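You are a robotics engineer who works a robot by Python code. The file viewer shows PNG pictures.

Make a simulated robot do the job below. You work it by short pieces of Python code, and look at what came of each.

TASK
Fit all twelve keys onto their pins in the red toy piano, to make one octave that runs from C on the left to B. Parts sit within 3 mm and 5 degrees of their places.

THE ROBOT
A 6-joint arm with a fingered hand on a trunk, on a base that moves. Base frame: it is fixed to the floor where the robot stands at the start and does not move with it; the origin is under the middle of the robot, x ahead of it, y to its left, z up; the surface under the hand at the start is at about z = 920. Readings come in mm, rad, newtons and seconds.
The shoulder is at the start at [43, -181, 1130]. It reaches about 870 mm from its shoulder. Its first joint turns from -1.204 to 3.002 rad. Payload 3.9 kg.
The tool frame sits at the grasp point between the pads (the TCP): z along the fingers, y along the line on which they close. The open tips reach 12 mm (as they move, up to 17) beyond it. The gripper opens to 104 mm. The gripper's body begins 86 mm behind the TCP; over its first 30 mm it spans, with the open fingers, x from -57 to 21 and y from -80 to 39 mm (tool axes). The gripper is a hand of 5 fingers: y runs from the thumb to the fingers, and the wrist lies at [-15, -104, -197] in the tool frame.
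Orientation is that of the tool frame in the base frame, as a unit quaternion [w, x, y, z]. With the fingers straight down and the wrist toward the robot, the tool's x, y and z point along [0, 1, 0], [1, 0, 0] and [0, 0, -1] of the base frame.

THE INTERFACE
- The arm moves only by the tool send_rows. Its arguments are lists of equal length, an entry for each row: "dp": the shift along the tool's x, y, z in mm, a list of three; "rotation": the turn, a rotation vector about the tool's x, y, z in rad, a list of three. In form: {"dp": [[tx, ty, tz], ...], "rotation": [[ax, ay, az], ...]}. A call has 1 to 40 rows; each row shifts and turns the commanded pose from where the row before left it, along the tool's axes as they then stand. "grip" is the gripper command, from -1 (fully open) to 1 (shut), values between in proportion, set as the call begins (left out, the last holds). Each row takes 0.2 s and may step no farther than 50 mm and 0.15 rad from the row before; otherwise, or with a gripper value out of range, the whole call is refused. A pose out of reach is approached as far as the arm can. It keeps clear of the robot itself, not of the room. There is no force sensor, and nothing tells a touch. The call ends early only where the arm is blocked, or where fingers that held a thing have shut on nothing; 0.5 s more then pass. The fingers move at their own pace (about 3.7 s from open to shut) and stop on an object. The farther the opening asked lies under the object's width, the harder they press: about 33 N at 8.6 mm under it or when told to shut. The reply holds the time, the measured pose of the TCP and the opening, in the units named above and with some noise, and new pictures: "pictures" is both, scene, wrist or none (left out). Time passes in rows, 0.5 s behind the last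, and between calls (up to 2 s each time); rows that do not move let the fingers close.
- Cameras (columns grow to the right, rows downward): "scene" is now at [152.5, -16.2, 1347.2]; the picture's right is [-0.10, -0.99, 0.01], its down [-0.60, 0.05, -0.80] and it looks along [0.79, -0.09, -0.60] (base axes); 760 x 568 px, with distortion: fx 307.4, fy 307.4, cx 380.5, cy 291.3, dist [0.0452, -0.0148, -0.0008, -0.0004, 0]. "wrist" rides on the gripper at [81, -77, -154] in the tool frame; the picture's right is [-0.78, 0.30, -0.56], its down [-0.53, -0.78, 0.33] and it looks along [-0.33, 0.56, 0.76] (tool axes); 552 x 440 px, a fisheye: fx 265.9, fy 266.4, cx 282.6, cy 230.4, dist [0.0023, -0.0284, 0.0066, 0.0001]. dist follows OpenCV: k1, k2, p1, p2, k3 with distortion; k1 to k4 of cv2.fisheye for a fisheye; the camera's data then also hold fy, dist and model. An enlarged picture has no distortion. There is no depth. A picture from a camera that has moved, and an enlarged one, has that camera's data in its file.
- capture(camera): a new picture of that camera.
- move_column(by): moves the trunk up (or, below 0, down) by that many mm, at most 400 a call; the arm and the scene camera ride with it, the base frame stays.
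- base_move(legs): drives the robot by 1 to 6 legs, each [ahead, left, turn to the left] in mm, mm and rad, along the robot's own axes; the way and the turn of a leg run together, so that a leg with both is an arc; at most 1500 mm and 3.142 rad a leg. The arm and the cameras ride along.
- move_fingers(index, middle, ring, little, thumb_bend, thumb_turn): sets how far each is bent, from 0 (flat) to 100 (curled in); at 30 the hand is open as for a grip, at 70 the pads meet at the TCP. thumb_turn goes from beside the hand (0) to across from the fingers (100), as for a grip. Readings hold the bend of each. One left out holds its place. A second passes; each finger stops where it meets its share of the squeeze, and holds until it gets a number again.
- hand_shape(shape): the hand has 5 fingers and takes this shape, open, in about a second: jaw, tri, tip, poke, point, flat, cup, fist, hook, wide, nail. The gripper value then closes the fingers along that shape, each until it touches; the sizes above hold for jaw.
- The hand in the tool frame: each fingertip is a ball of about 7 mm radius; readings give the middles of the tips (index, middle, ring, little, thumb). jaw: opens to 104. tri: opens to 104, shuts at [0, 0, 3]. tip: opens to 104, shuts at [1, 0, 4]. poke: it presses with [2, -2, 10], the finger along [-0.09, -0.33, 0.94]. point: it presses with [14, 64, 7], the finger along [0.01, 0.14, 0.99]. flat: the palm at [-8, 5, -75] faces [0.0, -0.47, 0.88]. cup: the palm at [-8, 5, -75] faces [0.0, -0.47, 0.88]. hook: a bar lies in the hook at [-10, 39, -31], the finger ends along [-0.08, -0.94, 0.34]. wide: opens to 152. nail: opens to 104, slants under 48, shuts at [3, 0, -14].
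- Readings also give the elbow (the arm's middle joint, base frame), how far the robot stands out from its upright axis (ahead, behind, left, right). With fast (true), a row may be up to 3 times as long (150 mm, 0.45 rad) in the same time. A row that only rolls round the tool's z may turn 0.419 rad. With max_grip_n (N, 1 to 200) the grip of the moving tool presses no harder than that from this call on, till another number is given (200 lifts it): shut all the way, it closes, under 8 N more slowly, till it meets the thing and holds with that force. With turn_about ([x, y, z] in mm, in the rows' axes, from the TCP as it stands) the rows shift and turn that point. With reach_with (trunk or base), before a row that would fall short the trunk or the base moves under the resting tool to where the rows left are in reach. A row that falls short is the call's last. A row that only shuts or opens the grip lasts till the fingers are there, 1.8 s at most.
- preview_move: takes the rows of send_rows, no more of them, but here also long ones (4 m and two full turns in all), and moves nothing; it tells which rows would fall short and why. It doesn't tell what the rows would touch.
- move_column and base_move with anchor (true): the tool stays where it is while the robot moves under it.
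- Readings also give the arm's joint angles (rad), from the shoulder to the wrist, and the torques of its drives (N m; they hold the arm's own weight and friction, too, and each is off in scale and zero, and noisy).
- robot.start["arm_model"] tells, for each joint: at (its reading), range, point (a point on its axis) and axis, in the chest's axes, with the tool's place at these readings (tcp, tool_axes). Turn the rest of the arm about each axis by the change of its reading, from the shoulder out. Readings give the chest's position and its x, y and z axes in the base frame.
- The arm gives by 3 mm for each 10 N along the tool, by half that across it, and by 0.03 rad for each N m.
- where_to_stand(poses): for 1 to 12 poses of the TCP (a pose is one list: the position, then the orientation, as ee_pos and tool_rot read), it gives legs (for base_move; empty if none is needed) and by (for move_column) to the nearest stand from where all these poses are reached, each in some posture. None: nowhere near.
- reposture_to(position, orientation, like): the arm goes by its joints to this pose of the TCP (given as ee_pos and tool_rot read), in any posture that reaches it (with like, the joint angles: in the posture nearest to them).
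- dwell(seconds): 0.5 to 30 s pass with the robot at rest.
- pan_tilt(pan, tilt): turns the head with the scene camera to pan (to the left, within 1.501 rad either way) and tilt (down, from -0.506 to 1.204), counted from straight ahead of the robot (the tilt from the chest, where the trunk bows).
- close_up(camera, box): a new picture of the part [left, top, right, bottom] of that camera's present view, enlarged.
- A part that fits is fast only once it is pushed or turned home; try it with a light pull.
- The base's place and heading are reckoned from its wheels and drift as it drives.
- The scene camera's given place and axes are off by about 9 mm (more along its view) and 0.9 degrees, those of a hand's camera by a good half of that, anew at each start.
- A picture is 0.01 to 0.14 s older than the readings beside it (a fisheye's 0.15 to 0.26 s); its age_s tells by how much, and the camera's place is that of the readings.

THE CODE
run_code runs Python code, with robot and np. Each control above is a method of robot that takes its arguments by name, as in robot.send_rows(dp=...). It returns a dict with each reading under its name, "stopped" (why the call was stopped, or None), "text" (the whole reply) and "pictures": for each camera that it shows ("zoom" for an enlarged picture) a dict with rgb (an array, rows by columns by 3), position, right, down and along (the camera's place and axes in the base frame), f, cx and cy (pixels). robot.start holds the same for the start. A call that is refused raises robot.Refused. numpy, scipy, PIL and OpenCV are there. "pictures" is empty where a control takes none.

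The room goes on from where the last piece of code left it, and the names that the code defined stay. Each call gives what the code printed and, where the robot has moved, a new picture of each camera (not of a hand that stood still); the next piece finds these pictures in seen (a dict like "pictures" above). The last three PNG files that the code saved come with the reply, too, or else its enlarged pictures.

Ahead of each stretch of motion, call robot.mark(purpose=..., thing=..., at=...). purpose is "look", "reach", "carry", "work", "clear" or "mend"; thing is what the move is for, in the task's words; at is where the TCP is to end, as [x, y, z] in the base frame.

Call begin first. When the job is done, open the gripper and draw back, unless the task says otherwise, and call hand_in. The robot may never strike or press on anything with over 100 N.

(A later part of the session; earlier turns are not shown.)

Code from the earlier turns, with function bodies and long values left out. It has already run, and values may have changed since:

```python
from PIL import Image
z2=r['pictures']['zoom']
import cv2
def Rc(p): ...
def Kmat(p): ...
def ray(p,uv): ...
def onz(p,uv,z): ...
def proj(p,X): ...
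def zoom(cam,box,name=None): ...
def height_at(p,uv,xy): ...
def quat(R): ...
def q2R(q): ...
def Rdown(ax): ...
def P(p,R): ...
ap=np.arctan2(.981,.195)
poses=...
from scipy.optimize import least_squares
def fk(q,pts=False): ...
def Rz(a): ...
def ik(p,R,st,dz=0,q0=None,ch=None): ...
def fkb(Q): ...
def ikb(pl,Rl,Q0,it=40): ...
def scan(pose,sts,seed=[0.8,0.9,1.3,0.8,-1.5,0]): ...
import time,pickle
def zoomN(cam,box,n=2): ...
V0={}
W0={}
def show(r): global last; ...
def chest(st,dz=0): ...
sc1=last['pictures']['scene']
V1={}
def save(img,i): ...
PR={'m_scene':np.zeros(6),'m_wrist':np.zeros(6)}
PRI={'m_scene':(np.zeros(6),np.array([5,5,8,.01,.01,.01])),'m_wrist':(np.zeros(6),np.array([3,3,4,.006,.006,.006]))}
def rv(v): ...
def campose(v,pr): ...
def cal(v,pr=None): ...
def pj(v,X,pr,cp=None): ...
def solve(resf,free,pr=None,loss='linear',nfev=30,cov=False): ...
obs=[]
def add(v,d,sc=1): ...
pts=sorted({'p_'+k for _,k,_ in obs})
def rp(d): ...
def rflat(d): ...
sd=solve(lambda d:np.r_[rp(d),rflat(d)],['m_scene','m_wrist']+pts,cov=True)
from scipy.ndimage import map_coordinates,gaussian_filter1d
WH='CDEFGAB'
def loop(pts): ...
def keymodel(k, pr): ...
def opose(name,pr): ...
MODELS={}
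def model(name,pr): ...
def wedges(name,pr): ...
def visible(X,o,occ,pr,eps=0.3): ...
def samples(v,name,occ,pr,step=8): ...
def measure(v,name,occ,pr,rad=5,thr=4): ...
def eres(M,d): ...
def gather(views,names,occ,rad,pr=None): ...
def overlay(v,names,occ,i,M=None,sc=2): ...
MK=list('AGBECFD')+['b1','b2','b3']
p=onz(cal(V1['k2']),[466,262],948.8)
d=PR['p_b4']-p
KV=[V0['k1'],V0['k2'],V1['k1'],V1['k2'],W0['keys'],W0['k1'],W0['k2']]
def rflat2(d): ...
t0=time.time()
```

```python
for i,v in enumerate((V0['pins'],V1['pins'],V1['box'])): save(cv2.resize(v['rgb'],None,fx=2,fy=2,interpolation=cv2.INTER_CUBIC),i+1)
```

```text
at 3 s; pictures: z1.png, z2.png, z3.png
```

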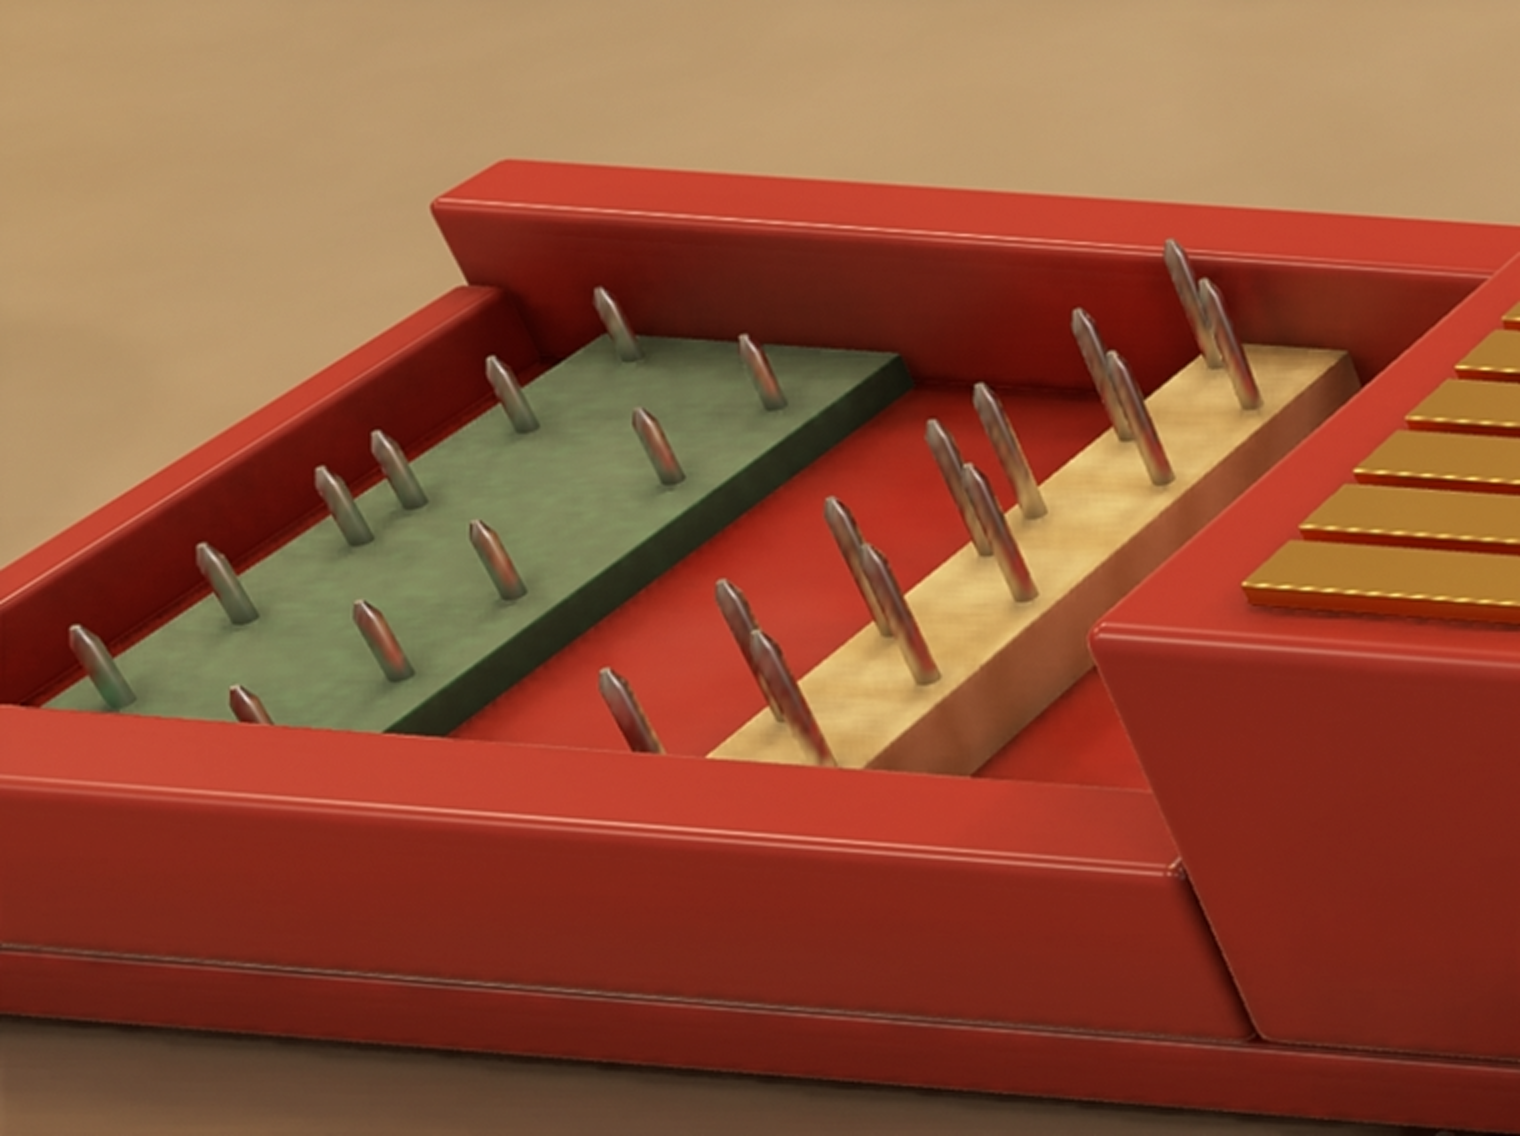

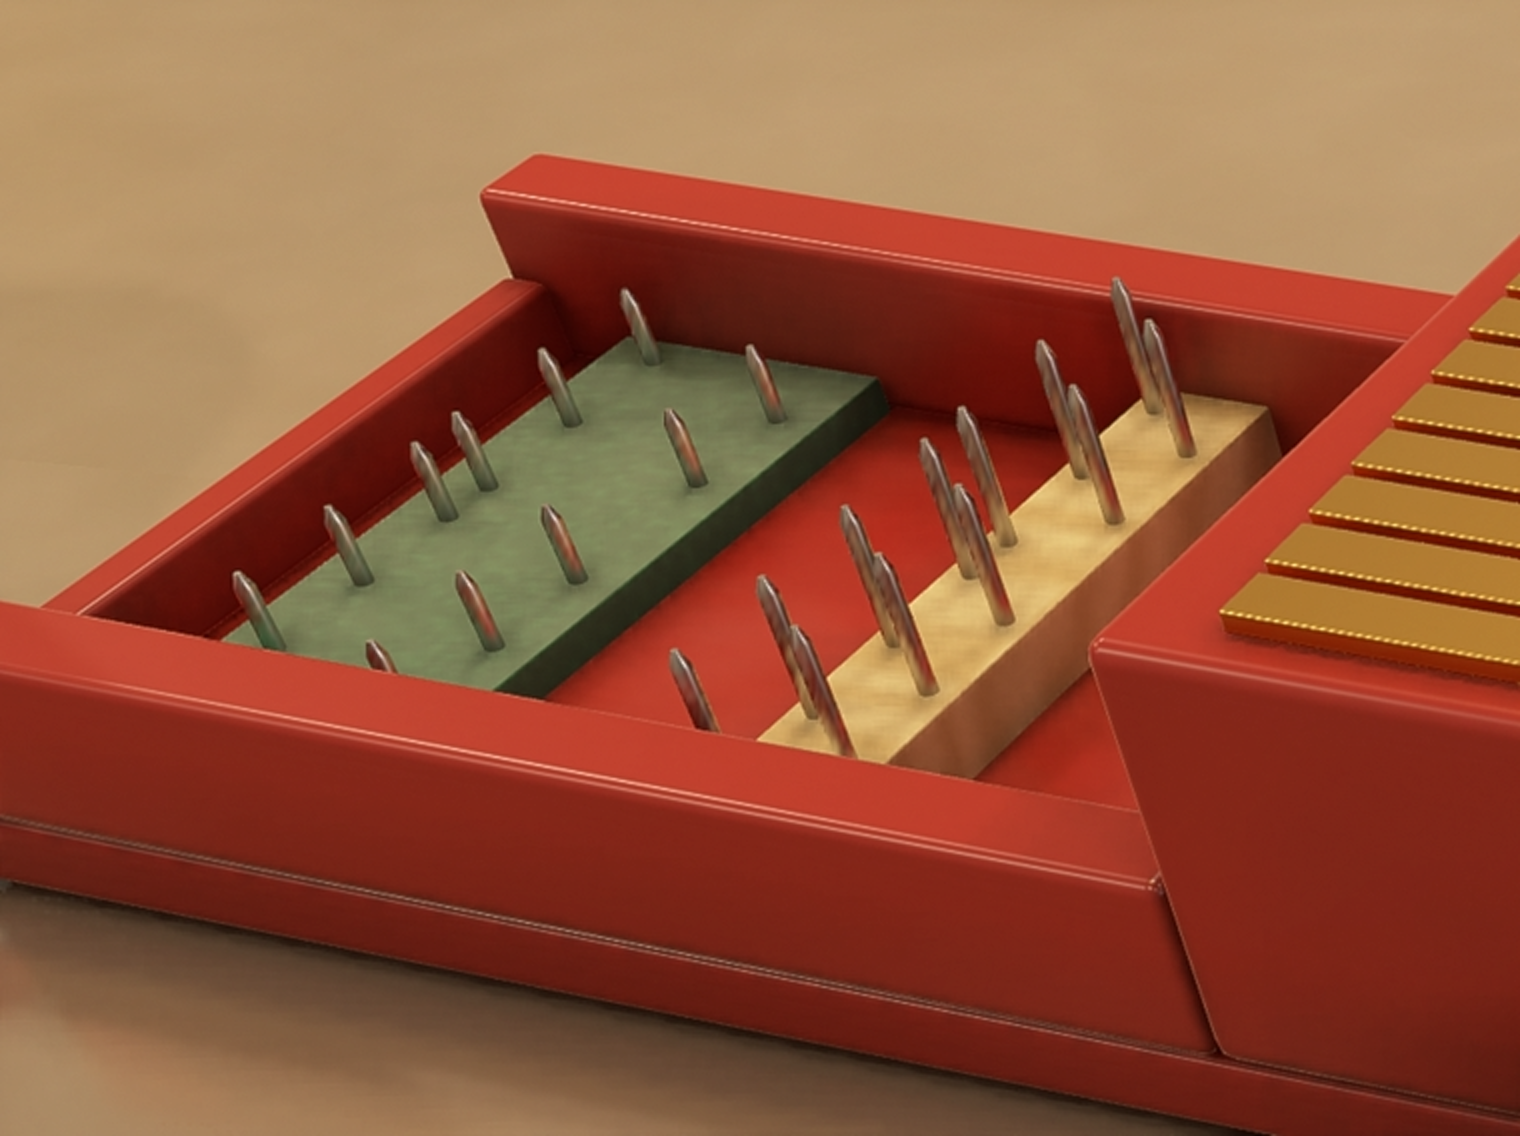

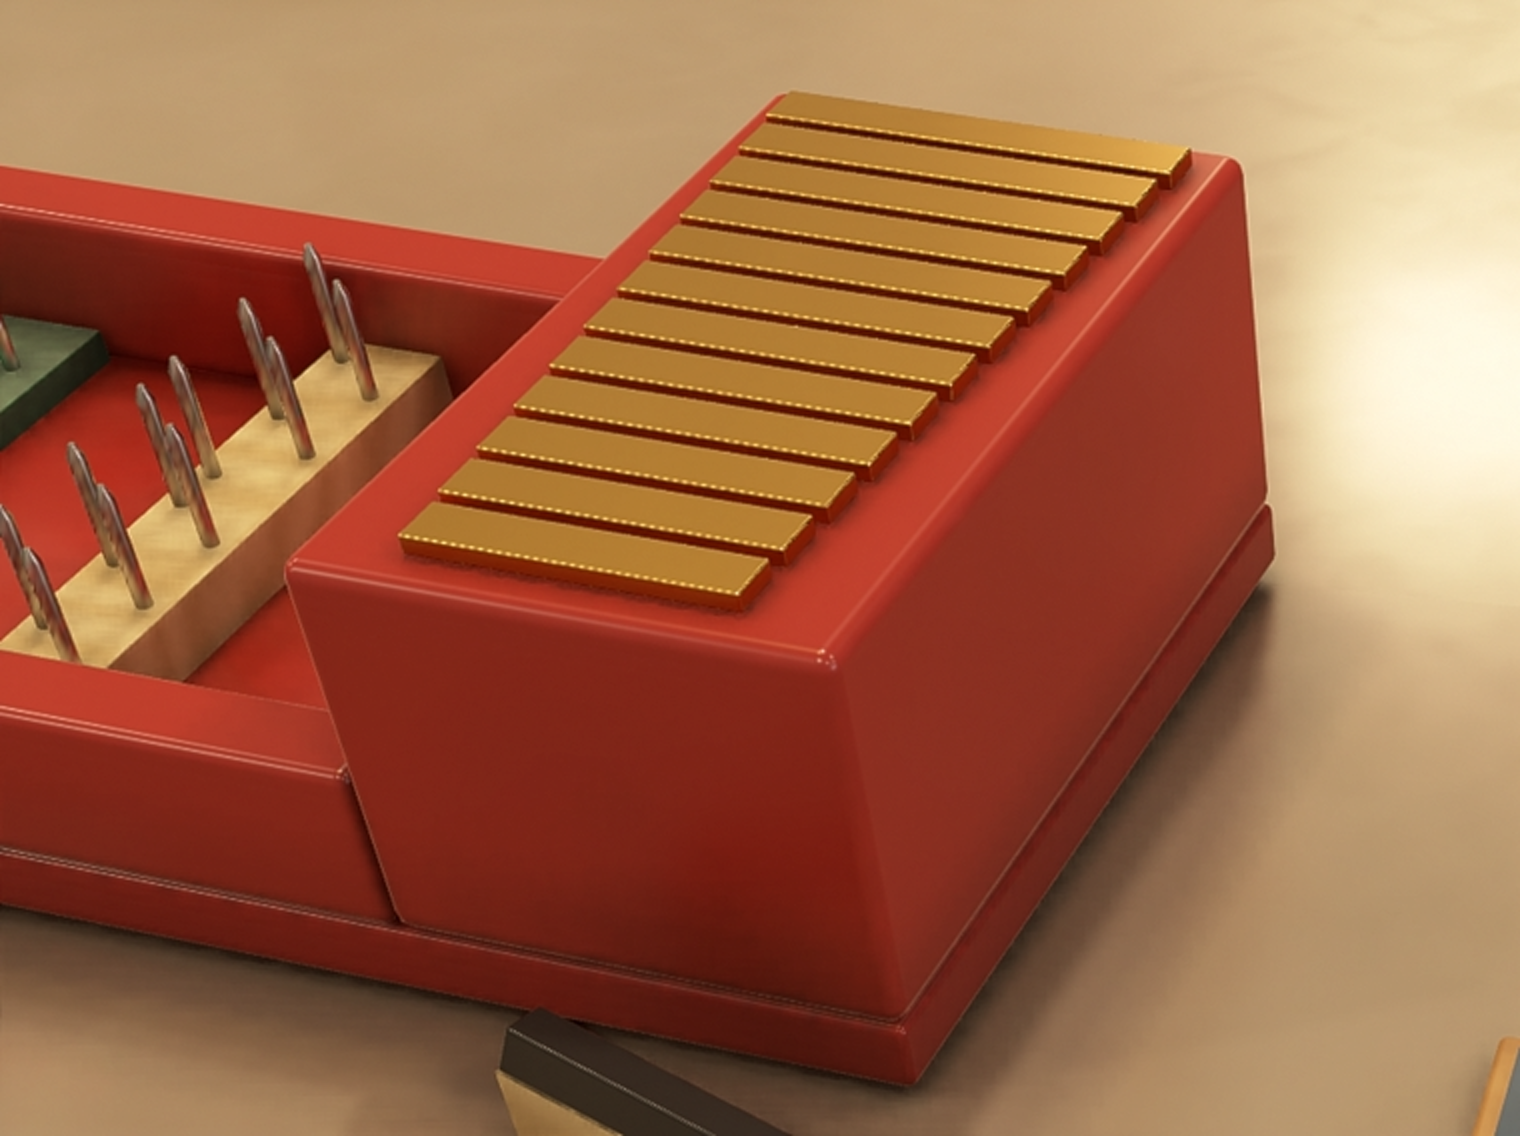

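```python
YS={'C':-75.5,'C#':-61.25,'D':-47,'D#':-32.75,'E':-18.5,'F':-5,'F#':8.417,'G':21.833,'G#':35.25,'A':48.667,'A#':62.083,'B':75.5}
PN='xb xfw xfb zbt zft zfelt zfloor fx0 fx1 rx0 rx1 yin yout zch xfront xbox xback zbox zbot zslip xslip ysc rpin'.split()
PV=dict(xb=-16,xfw=124,xfb=82,zbt=26,zft=8,zfelt=-8,zfloor=-16,fx0=52,fx1=132,rx0=-26,rx1=6,yin=83,yout=103,zch=22,xfront=165,xbox=-120,xback=-235,zbox=66,zbot=-28,zslip=2,xslip=154,ysc=1,rpin=2)
PR['pd']=np.array([PV[k] for k in PN],float); PRI['pd']=(PR['pd'].copy(),np.array([10.]*21+[0.004,.5]))
def pdict(pr): return dict(zip(PN,pr['pd']))
def pinpos(n,kind,top,pr):
    g=pdict(pr); b='#' in n
    x=(g['xb'] if b else 0) if kind=='b' else (g['xfb'] if b else g['xfw'])
    z=(g['zbt'] if top else 0) if kind=='b' else (g['zft'] if top else g['zfelt'])
    return np.array([x,YS[n]*g['ysc'],z])
pob=[]
v=V0['pins']
for n,uv in {'C':(1171,241),'C#':(1205,280),'D':(1078,310),'D#':(1112,352),'E':(980,384),'F':(932,420),'F#':(968,465),'G':(830,498),'G#':(866,544),'A':(722,580),'A#':(757,631),'B':(605,669)}.items(): pob.append((v,lambda d,n=n:pinpos(n,'b',1,d),uv))
for n,uv in {'C#':(1250,403),'D#':(1162,480),'E':(1035,512),'F#':(1025,595),'G#':(928,677)}.items(): pob.append((v,lambda d,n=n:pinpos(n,'b',0,d),uv))
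for n,uv in {'C':(598,288),'C#':(744,336),'D':(491,357),'D#':(638,409),'E':(377,431),'F':(321,467),'F#':(476,521),'G':(201,544),'G#':(359,601),'A':(75,627),'A#':(236,686)}.items(): pob.append((v,lambda d,n=n:pinpos(n,'f',1,d),uv))
for n,uv in {'C':(630,356),'C#':(775,404),'D':(526,427),'D#':(673,480),'E':(415,503),'F':(360,539),'F#':(514,594),'G':(245,618),'G#':(400,674)}.items(): pob.append((v,lambda d,n=n:pinpos(n,'f',0,d),uv))
def G(ex): 
    c=compile(ex,'','eval'); return lambda d:np.array(eval(c,pdict(d)))
for ex,uv in {'fx0,-yin,zfelt':(900,352),'fx0,-yin,zfloor':(914,384),'fx1,-yin,zfelt':(606,335),'rx0,-yin,0':(1347,351),'rx1,-yin,0':(1205,343),'xfront,-yin,zch':(428,202),'xfront,-yout,zch':(500,157),'xbox,yout,zbox':(1085,628),'xbox,yout,zch':(1185,867),'xbox,yout,zfloor':(1257,1038),'xfront,-yin,zslip':(462,283),'xslip,-yin,zslip':(503,287)}.items(): pob.append((v,G(ex),uv))
for ex,uv in {'xbox,yout,zbox':(283,562),'xback,yout,zbox':(832,660),'xback,-yout,zbox':(1240,157),'xback,yout,zbot':(918,1088),'xback,yout,zfloor':(906,1022),'xback,-yout,zbot':(1277,556),'xbox,yout,zch':(346,774)}.items(): pob.append((V1['box'],G(ex),uv))
for ex,uv in {'xback,yout,zbot':(78*2,219*2),'xback,-yout,zbot':(277*2,243*2),'xback,-yout,zbox':(252*2,151*2)}.items(): pob.append((W0['k3'],G(ex),uv))
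PR['o_P']=np.array([780,400,950,ap,0,0]); PRI['o_P']=(PR['o_P'].copy(),np.array([100,100,100,1,3e-4,3e-4]))
def rpi(d):
    R,t=opose('P',d); return np.concatenate([pj(v,R@f(d)+t,d)-((np.array(uv)+.5)/2-.5) for v,f,uv in pob])
solve(rpi,['o_P','pd'],loss=1.5); print(PR['o_P'],{k:round(x,2) for k,x in pdict(PR).items()}); print(rpi(PR).round(1))
```

```text
[779.392 391.13  957.65    1.377  -0.      0.   ] {'xb': np.float64(-15.89), 'xfw': np.float64(126.28), 'xfb': np.float64(85.42), 'zbt': np.float64(27.51), 'zft': np.float64(7.67), 'zfelt': np.float64(-7.95), 'zfloor': np.float64(-15.06), 'fx0': np.float64(74.97), 'fx1': np.float64(137.83), 'rx0': np.float64(-22.14), 'rx1': np.float64(7.54), 'yin': np.float64(82.88), 'yout': np.float64(104.32), 'zch': np.float64(19.71), 'xfront': np.float64(164.21), 'xbox': np.float64(-113.86), 'xback': np.float64(-225.95), 'zbox': np.float64(64.4), 'zbot': np.float64(-31.61), 'zslip': np.float64(1.59), 'xslip': np.float64(155.43), 'ysc': np.float64(0.99), 'rpin': np.float64(2.0)}
[-0.9 -0.7 -0.7 -0.3 -0.2 -0.3 -0.2 -0.1  0.  -0.  -0.3  0.5 -0.3  0.1  0.1  0.2 -0.2  0.7 -0.1  0.5 -0.3  0.1  0.4  0.3  1.   0.3  0.9 -0.8  0.5 -0.1  0.3
  0.1 -0.   0.4 -0.  -0.1 -0.5 -0.2 -0.2  0.1  0.2 -0.5 -0.3  0.2 -0.7  0.6 -0.6  0.1  0.1  0.5  0.1  0.1  0.  -0.1 -0.1  0.4  0.9 -0.   0.4  0.2  0.5 -0.1
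  0.3 -0.9  0.2 -0.4 -0.   0.3 -0.1 -0.3 -0.3 -0.2  0.5  0.3  0.1  0.7 -0.1 -0.1  0.1 -0.9  0.  -0.2  0.1 -1.  -3.9  0.8  0.6 -0.7 -2.1  0.5  0.2  0.2  1.7
  0.3 -0.   0.3  0.  -0.3 -1.5 -0.4  0.8 -0.5  1.8  0.3 -0.3 -0.1 -0.8 -0.5 -1.1  3.9  2.2 -0.8  4.  -0.6 -0.2 -0.5  0.9  1.8]
at 3 s; pictures: none, as the robot has not moved
```

```python
def tri(*obs):
    A=np.zeros((3,3));b=np.zeros(3)
    for v,uv in obs:
        c=cal(v); d=ray(c,uv)[0]; Mx=np.eye(3)-np.outer(d,d); A+=Mx; b+=Mx@c['position']
    return np.linalg.solve(A,b)
sc1['cam']='scene'
print('handle',tri((W0['keys'],(155,412)),(V0['full'],(482,519))),tri((W0['keys'],(320,496)),(V0['full'],(613,516))))
print('posts',tri((W0['keys'],(168,401)),(V0['full'],(476,496))),tri((W0['keys'],(331,487)),(V0['full'],(602,494))))
print('edge',onz(cal(sc1),[[0,306],[370,358],[759,421]],921))
print('roll',onz(cal(sc1),[[110,196],[150,188]],921),onz(cal(sc1),[[55,68]],1150))
def Rkey2tool(Rk): return Rk@np.diag([1,-1,-1.])
GX=-42; GD=4.5; TIPZ=3.7
def grasp_pose(name,gx=GX):
    R,t=opose(name,PR); return t+R@[gx,0,-GD+TIPZ],Rkey2tool(R)
RP,tP=opose('P',PR)
for k in 'CB': poses['p'+k]=P(tP+RP@[GX,YS[k],32],Rkey2tool(RP@rv([0,.055,0])))
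for k in 'AEDC': poses[k]=P(*grasp_pose(k))
poses['R']=P(*grasp_pose('b4',-30))
print(poses['pC'],poses['pB'])
ys=np.arange(-225,601,75); hs=np.arange(-0.2,1.31,0.15)
for dz in (80,130,180):
  print('dz',dz,'headings',hs)
  sts=[(20+0.062*y,y,h,dz) for y in ys for h in hs]
  res={k:scan(poses[k],sts) for k in ('pC','pB','A','E','D','R')}
  for i,y in enumerate(ys):
    print('%5d'%y,' '.join(''.join((k[-1].lower() if k[0]=='p' else k) if (res[k][1][i*len(hs)+j]<1 and res[k][3][i*len(hs)+j]>0.1) else '.' for k in res) for j in range(len(hs))))
save(zoom('wrist',[0,200,200,400])['rgb'],1); save(zoom('scene',[250,400,500,560])['rgb'],2)
```

```text
handle [ 314.088 -193.967  811.741] [ 301.168 -386.882  812.909]
posts [ 335.109 -194.262  818.598] [ 322.373 -389.162  815.802]
edge [[ 378.626  651.662  921.   ]
 [ 342.149   39.558  921.   ]
 [ 305.465 -470.24   921.   ]]
roll [[690.567 675.724 921.   ]
 [732.299 607.137 921.   ]] [ 747.078  656.8   1150.   ]
[845.4095233923689, 335.39746166493825, 989.6463036128033, 0.017454940872425436, 0.7718024046657215, 0.635267850805423, -0.02123984285273336] [697.2265808843744, 364.42874666214226, 989.6527132553265, 0.017454940872425436, 0.7718024046657215, 0.635267850805423, -0.02123984285273336]
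dz 80 headings [-0.2  -0.05  0.1   0.25  0.4   0.55  0.7   0.85  1.    1.15  1.3 ]
 -225 ...... ...... ...E.. ....D. ..A.D. ..AE.. ..AE.. ..A... ..A... ..A... ......
 -150 ...... ...... ...... ..A.D. ..AED. ..AE.. ..AE.. ..A... ..A... ...... ......
  -75 .....R ...... ...... ..A.D. ..AED. ..AE.. ..A... ..A... ...... ...... ......
    0 .....R .....R ...... ...ED. ..AED. ..A... ..A... ...... .b.... .b.... .b....
   75 .....R .....R .....R ...E.. ..AED. ..A... .b.... .b.... .b.... .b.... cb....
  150 ...... .....R .....R ..AE.R ..AE.R .bA... .b.... .b.... cb.... c..... c.....
  225 ...... ...... ...... ..AE.R ..AE.R .b.... .b.... cb.... c..... c..... ......
  300 ...... ...... ...... ..A... .bAE.. cb.... cb.... cb.... c..... c..... ......
  375 ...... ...... ...... .bA... .bA... cb.... cb.... cb.... c..... ...... ......
  450 ...... ...... .b.... .b.... cbA... cb.... cb.... c..... ...... ...... ......
  525 ...... .b.... .b.... cb.... cb.... cbA... c..... ...... ...... ...... ......
  600 .b.... .b.... .b.... cb.... cb.... c..... c..... ...... ...... ...... ......
dz 130 headings [-0.2  -0.05  0.1   0.25  0.4   0.55  0.7   0.85  1.    1.15  1.3 ]
 -225 ....D. .....R ...E.. ...ED. ..AED. ..AED. ..AE.. ..AE.. ..A... ..A... ......
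 -150 ....DR ...E.R ...ED. ..AED. ..AED. ..AE.. ..AE.. ..A... ..A... ...... ......
  -75 ...EDR ...E.R ...ED. ..AED. ..AED. ..AE.. ..A... ..A... ...... ...... ......
    0 ...E.R ....DR ..A..R ..AED. ..AED. ..AE.. ..A... ...... ...... .b.... .b....
   75 ...E.. ..A..R ..AE.R ..AEDR ..AEDR ..A... ...... .b.... .b.... .b.... .b....
  150 ..AE.. ...... ...E.R ..AE.R ..AE.R .bA... .b.... .b.... .b.... cb.... cb....
  225 ..A... ...E.. ...... ..AE.R ..AE.R .b.... .b.... cb.... cb.... cb.... c.....
  300 ..A... ...... ..A... ..AE.. .bAE.. .b.E.. cb.... cb.... cb.... c..... ......
  375 ...... ..A... ...... .bA... .bA... cb.... cb.... cb.... c..... ...... ......
  450 ...... ...... .b.... .bA... cbA... cb.... cb.... c..... ...... ...... ......
  525 ...... .b.... .b.... .b.... cb.... cb.... c..... c..... ...... ...... ......
  600 .b.... .b.... .b.... .b.... cb.... cb.... c..... ...... ...... ...... ......
dz 180 headings [-0.2  -0.05  0.1   0.25  0.4   0.55  0.7   0.85  1.    1.15  1.3 ]
 -225 ....D. ....DR ...EDR ...ED. ..AED. ..AED. ..AE.. ..AE.. ..A... ..A... ......
 -150 ....DR ...EDR ...EDR ..AED. ..AED. ..AED. ..AE.. ..A... ..A... ...... ......
  -75 ...E.R ...EDR ..AEDR ..AED. ..AED. ..AE.. ..AE.. ..A... ...... ...... ......
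    0 ...E.R ...E.R ..AEDR ..AEDR ..AED. ..AE.R ..A... ..A... ...... .b.... .b....
   75 ...E.. ..AE.R ..AE.R ..AE.R ..AEDR ..AED. ..A... .b.... .b.... .b.... .b....
  150 ..A... ..AE.. ..AE.R ..AE.R ..AE.R .bA... .b.... .b.... .b.... cb.... cb....
  225 ..A... ..A... ..AE.. ..AE.. .bAE.R .bAE.R .b.... .b.... cb.... cb.... c.....
  300 ...... ..A... ..A... ..A... .bAE.. .b.E.. cb.... cb.... cb.... c..... ......
  375 ...... ...... ..A... .bA... .bA... cb.... cb.... cb.... c..... ...... ......
  450 ...... ...... .b.... .bA... .bA... cbA... cb.... cb.... c..... ...... ......
  525 ...... .b.... .b.... .b.... cb.... cb.... cb.... c..... ...... ...... ......
  600 .b.... .b.... .b.... .b.... cb.... cb.... c..... c..... ...... ...... ......
at 3 s; pictures: z1.png, z2.png
```

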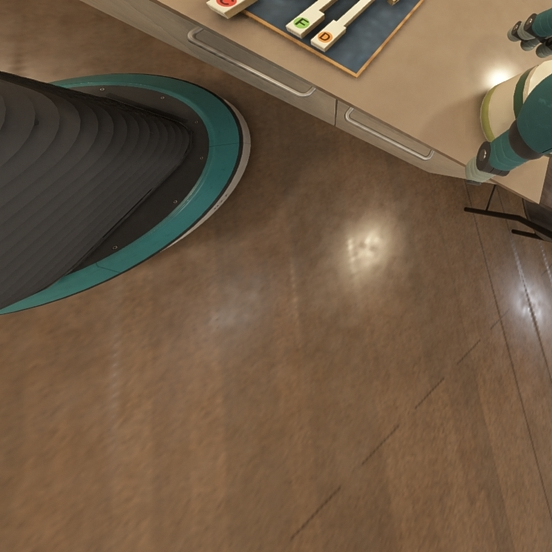

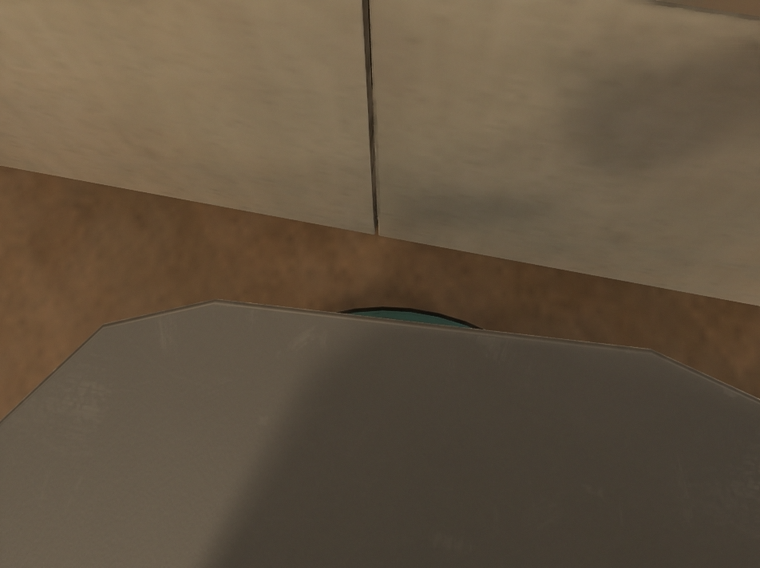

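```python
robot.mark(purpose='reach',thing='C key',at=[533,-265,950])
r=robot.move_column(by=125); print(r['text'])
r=robot.hand_shape(shape='tri'); print(r['text']); last=r
```

```text
time: 4.7
ee_pos: [308.3, -574.5, 1373.8]
tool_rot: [0.0, 0.706, 0.708, 0.0]
grip_width: 103.9
shape: jaw
bend: [30.0, 30.0, 30.0, 30.0, 30.0, 97.0]
fingertips: [[5.8, 58.5, 2.9], [-10.8, 59.3, 4.3], [-27.5, 59.5, 0.0], [-42.7, 57.0, -19.3], [0.8, -58.9, 2.5]]
joint angles: [0.735, 1.841, 0.0, 1.599, 1.84, -1.639, 0.021]
joint torques: [2.32, 10.78, -0.38, -0.54, -0.65, 1.07, -0.07]
elbow: [-22.4, -499.4, 1370.1]
trunk travel left (down, up): [-386.0, 71.0]
robot x, y, heading: [-0.4, 1.2, 0.003]
stands out: [384.0, 284.0, 284.0, 638.0]
chest position: [-26.1, -5.4, 1282.0]
chest axes: [[0.9999, 0.0001, -0.0147], [-0.0001, 1.0, 0.0048], [0.0147, -0.0048, 0.9999]]
head pan, tilt: [0.099, 0.801]
time: 5.6
ee_pos: [307.0, -575.4, 1374.6]
tool_rot: [0.001, 0.707, 0.707, -0.001]
grip_width: 102.1
shape: tri
bend: [31.0, 30.0, 92.0, 93.0, 30.0, 97.0]
fingertips: [[9.2, 58.6, 3.1], [-9.2, 58.3, 3.0], [-24.8, -8.5, -49.9], [-37.4, -9.1, -55.8], [0.8, -58.9, 2.5]]
joint angles: [0.735, 1.845, 0.0, 1.597, 1.841, -1.637, 0.021]
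joint torques: [2.38, 11.04, -0.28, -0.68, -0.7, 1.03, -0.05]
elbow: [-23.5, -500.7, 1369.4]
trunk travel left (down, up): [-386.0, 71.0]
robot x, y, heading: [-0.4, 1.2, 0.003]
stands out: [383.0, 284.0, 284.0, 637.0]
chest position: [-26.6, -4.9, 1282.0]
chest axes: [[0.9999, 0.0001, -0.0144], [0.0, 1.0, 0.0044], [0.0144, -0.0044, 0.9999]]
head pan, tilt: [0.099, 0.801]
at 6 s; pictures: scene, wrist
```

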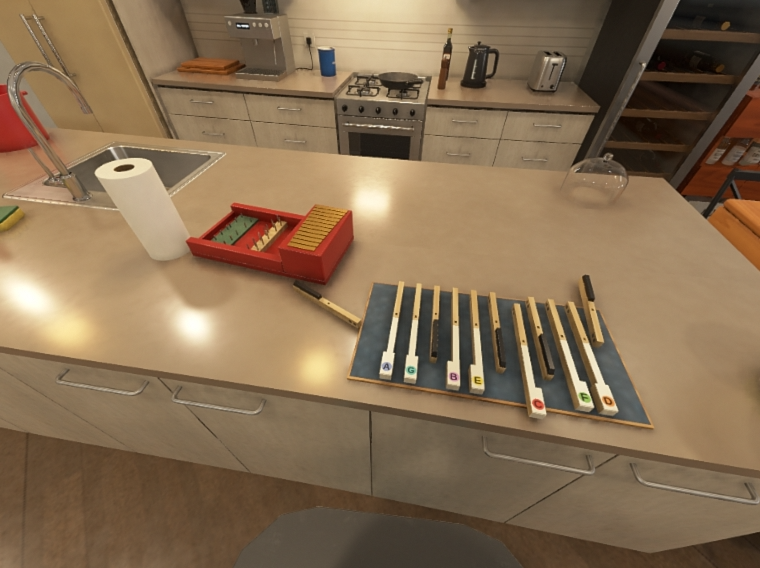

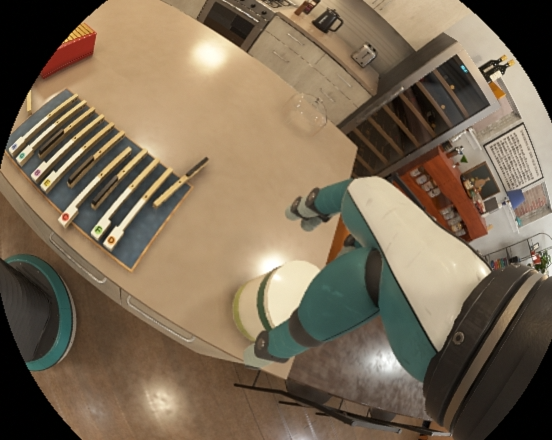

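```python
def box_edges(b0,b1,rad,o,sil):
    b0=np.array(b0,float)+rad; b1=np.array(b1,float)-rad; E=[]
    for ax in range(3):
        i,j=[a for a in range(3) if a!=ax]
        for si in (-1,1):
            for sj in (-1,1):
                a=b0.copy(); a[i]=b1[i] if si>0 else b0[i]; a[j]=b1[j] if sj>0 else b0[j]; b=a.copy(); b[ax]=b1[ax]
                if rad>0:
                    d=o-a; fi=d[i]*si>0; fj=d[j]*sj>0
                    n=np.zeros(3); n[i]=si*abs(d[j]); n[j]=sj*abs(d[i]); n*=rad/np.linalg.norm(n)
                    a=a+n;b=b+n; sil.append(fi!=fj)
                else: sil.append(True)
                E.append((a,b))
    return E
def pianomodel(pr,o=np.array([0,600.,500])):
    g=pdict(pr); E=[];use=[];Bx=[]
    for n in YS:
        for kind in 'bf':
            a=pinpos(n,kind,0,pr); b=pinpos(n,kind,1,pr); d=o-a; nn=np.array([-d[1],d[0],0]); nn*=g['rpin']/np.linalg.norm(nn)
            for sg in (-1,1): E.append((a+sg*nn+[0,0,1.5],b+sg*nn-[0,0,4.5])); use.append(True)
            Bx.append((a-[1.6,1.6,0],b+[1.6,1.6,-1]))
    yi,yo=g['yin'],g['yout']; r1,r2=pr['pr']
    for b0,b1,rad in (((g['fx0'],-yi,g['zfloor']),(g['fx1'],yi,g['zfelt']),0),((g['rx0'],-yi,g['zfloor']),(g['rx1'],yi,0),0),
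        ((g['xbox'],yi,g['zfloor']),(g['xfront'],yo,g['zch']),r1),((g['xbox'],-yo,g['zfloor']),(g['xfront'],-yi,g['zch']),r1),
        ((g['xback'],-yo,g['zfloor']),(g['xbox'],yo,g['zbox']),r2),((g['xslip'],-yi,g['zfloor']),(g['xfront'],yi,g['zslip']),r1)):
        n0=len(E); E+=box_edges(b0,b1,rad,o,use); Bx.append((np.array(b0)+rad*.6,np.array(b1)-rad*.6))
        for i in range(n0,len(E)):
            a,b=E[i]
            if rad>0 and max(a[2],b[2])<g['zfloor']+5: use[i]=False
    Bx.append(((g['xback'],-yo,g['zbot']),(g['xfront'],yo,g['zfloor'])))
    return np.array(E),np.array(Bx,float),np.array(use)
PR['pr']=np.array([2.,3.]); PRI['pr']=(PR['pr'].copy(),np.array([.5,.5]))
def model(name,pr,o=None):
    k=name.split('@')[0]
    if k=='P': return pianomodel(pr) if o is None else pianomodel(pr,o)
    E,B=keymodel(k,pr); return E,B,np.ones(len(E),bool)
def wedges(name,pr,o,full=False):
    R,t=opose(name,pr); m=model(name,pr,(o-t)@R); E=m[0]@R.T+t
    return (E,m[2]) if full else E
def samples(v,name,occ,pr,step=8):
    cp=campose(v,pr); E,use=wedges(name,pr,cp[1],True); H,W=v['rgb'].shape[:2]; out=[];XX=[]
    for i,(a,b) in enumerate(E):
        if not use[i]: continue
        f=(np.arange(200)+.5)/200; X=a+(b-a)*f[:,None]; X=X[(X-cp[1])@cp[0][:,2]>20]
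        if len(X)<2: continue
        u=pj(v,X,pr,cp); ok=(u[:,0]>6)&(u[:,0]<W-7)&(u[:,1]>6)&(u[:,1]<H-7); X=X[ok];u=u[ok]
        if len(X)<2: continue
        L=np.linalg.norm(u[-1]-u[0])
        if L<5: continue
        n=int(np.clip(L/step,1,min(len(X),40 if step>5 else 200))); j=((np.arange(n)+.5)/n*len(X)).astype(int); tg=(u[-1]-u[0])/L
        out.append(np.c_[np.full(n,i),u[j],np.tile(tg,(n,1))]); XX.append(X[j])
    if not out: return np.zeros((0,5))
    S=np.concatenate(out); X=np.concatenate(XX)
    if name[0]=='P': d=cp[1]-X; X=X+d/np.linalg.norm(d,axis=1)[:,None]*np.where(S[:,:1]>=72,5,0)
    ok=visible(X,cp[1],occ,pr)
    if v.get('mask') is not None: ok&=~v['mask'][S[:,2].astype(int),S[:,1].astype(int)]
    return S[ok]
def eres(M,d):
    Ec={};Cc={}; out=[]
    for v,name,idx,u in M:
        if id(v) not in Cc: Cc[id(v)]=campose(v,d)
        R,t=Cc[id(v)]; key=(name,tuple(t.round(-1))) if name[0]=='P' else name
        if key not in Ec: Ec[key]=wedges(name,d,t)
        c=((Ec[key]-t)@R); l=np.cross(c[:,0],c[:,1])[idx]
        out.append((l[:,0]*(u[:,0]-v['cx'])+l[:,1]*(u[:,1]-v['cy'])+l[:,2]*v['f'])/np.hypot(l[:,0],l[:,1])*v.get('wt',1))
    return np.concatenate(out)
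EPN=[0]
def newep(views,cam):
    EPN[0]+=1; ep=f'{cam[0]}{EPN[0]}'; PR['e_'+ep]=np.zeros(6); PRI['e_'+ep]=(np.zeros(6),np.array([.1,.1,.1,3e-4,3e-4,3e-4]))
    for v in views: v['ep']=ep
    return ep
def shots(cam,regions,st=None,pad=6,n=1):
    full=dict(robot.capture(camera=cam)['pictures'][cam],cam=cam,st=st); H,W=full['rgb'].shape[:2]; out=[]
    for X in regions:
        u=proj(cal(full),X); a=np.clip(u.min(0)-pad,0,[W-20,H-20]); b=np.clip(u.max(0)+pad,a+19,[W,H])
        v=zoomN(cam,[*a,*b],n); v['st']=st; out.append(v)
    newep(out,cam); return out
def reg(name,x0,x1,y0,y1,z0=0,z1=0):
    R,t=opose(name,PR); return np.array([[x,y,z] for x in (x0,x1) for y in (y0,y1) for z in (z0,z1)])@R.T+t
a=onz(cal(V0['full']),[249,353],945); b=onz(cal(V0['full']),[292,364],945)
zb0=None
S0=[V0[k] for k in ('pins','box','front','k1','k2')]; newep(S0+[V0['kL']],'scene')
S1=[V1[k] for k in ('pins','box','k1','k2')]; newep(S1+[V1['kL']],'scene')
WW0=[W0[k] for k in ('keys','k1','k2','k3')]; newep(WW0,'wrist')
S2=shots('scene',[reg('P',-30,165,-100,100),reg('P',-230,-30,-100,100,0,60),np.r_[reg('A',-107,151,0,0),reg('E',-107,151,0,0)],np.r_[reg('C',-107,151,0,0),reg('b4',-90,115,0,0)]],n=2)
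WW2=shots('wrist',[np.r_[reg('A',-107,151,0,0),reg('E',-107,151,0,0)],np.r_[reg('C',-107,151,0,0),reg('b4',-90,115,0,0)],reg('P',-230,-150,-100,100,0,60)],n=3)
CV=S0+S1+WW0+S2+WW2; NM=MK+['P']
for rad in (5,2.5):
    M=gather(CV,NM,NM,rad)
    sd=solve(lambda d:np.r_[eres(M,d),rflat2(d),rpi(d)*.5],['kd','bd','pd','pr']+['o_'+k for k in NM]+['m_scene','m_wrist']+sorted({'e_'+v['ep'] for v in CV}),loss=1.0,nfev=10,cov=True)
    print(rad,len(eres(M,PR)),np.median(np.abs(eres(M,PR))))
np.set_printoptions(precision=4)
for k in sd: print(k,PR[k],sd[k] if k[0]=='m' else '')
overlay(S2[0],NM,NM,1); overlay(S2[1],NM,NM,2); overlay(WW2[2],NM,NM,3)
```

```text
5 14679 0.12774830805373968
2.5 14742 0.12388005501238276
kd [ 19.7896 107.5497 102.7037 151.5536  22.5877   2.2582  10.417    1.    ] 
bd [ 91.6548 115.5111  26.0756 115.1369  11.5024   5.5572   4.3507   5.5762   3.0245] 
pd [ -15.9752  126.7638   85.795    28.299     8.4424   -7.7478  -15.4408   76.158   139.8163  -21.721     6.2061   84.3601  106.3607   20.0355  166.3363
 -114.4595 -227.1617   66.2204  -29.9116    2.6031  156.4683    0.9974    1.9195] 
pr [2.2516 3.1436] 
o_A [538.0568   3.4432 948.394    3.0759   0.      -0.0001] 
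o_G [535.0565 -40.3923 948.4947   3.0753   0.       0.0002] 
o_B [ 529.2448 -127.8097  948.4453    3.0754    0.0001    0.    ] 
o_E [ 526.3817 -171.5272  948.4011    3.0751    0.0001    0.    ] 
o_C [ 492.3553 -263.4949  948.4094    3.056     0.0002   -0.    ] 
o_F [ 514.7303 -346.3439  948.4438    3.0754    0.0001   -0.    ] 
o_D [ 511.7731 -390.0275  948.4698    3.0753    0.0001   -0.    ] 
o_b1 [547.8862 -85.158  948.6105   3.0759  -0.0001  -0.    ] 
o_b2 [ 539.2414 -216.3125  948.5189    3.0757   -0.0001    0.    ] 
o_b3 [ 533.4531 -303.7071  948.5274    3.0754   -0.0001   -0.    ] 
o_b4 [ 598.6622 -437.8581  948.4723   -0.1934    0.0001    0.    ] 
o_P [782.8392 391.2875 953.8701   1.3765   0.0001   0.0002] 
m_scene [-0.3544  4.6385  7.0462  0.0224  0.0167 -0.0104] [1.7051 1.1717 0.9999 0.0003 0.001  0.001 ]
m_wrist [-1.602   3.8146 -0.2298  0.0052 -0.      0.0125] [0.721  1.5426 1.6233 0.0008 0.0007 0.0012]
e_s1 [ 0.0016  0.0468  0.0808 -0.      0.     -0.    ] 
e_s2 [-0.0478  0.0211  0.1061 -0.0001 -0.0001  0.0001] 
e_s4 [ 0.0502 -0.0674 -0.1844  0.0001  0.0001 -0.0001] 
e_w3 [-0.0833 -0.0334 -0.1132 -0.0005  0.0004 -0.0002] 
e_w5 [ 0.0794  0.0331  0.1108  0.0005 -0.0004  0.0002]
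at 6 s; pictures: z1.png, z2.png, z3.png
```

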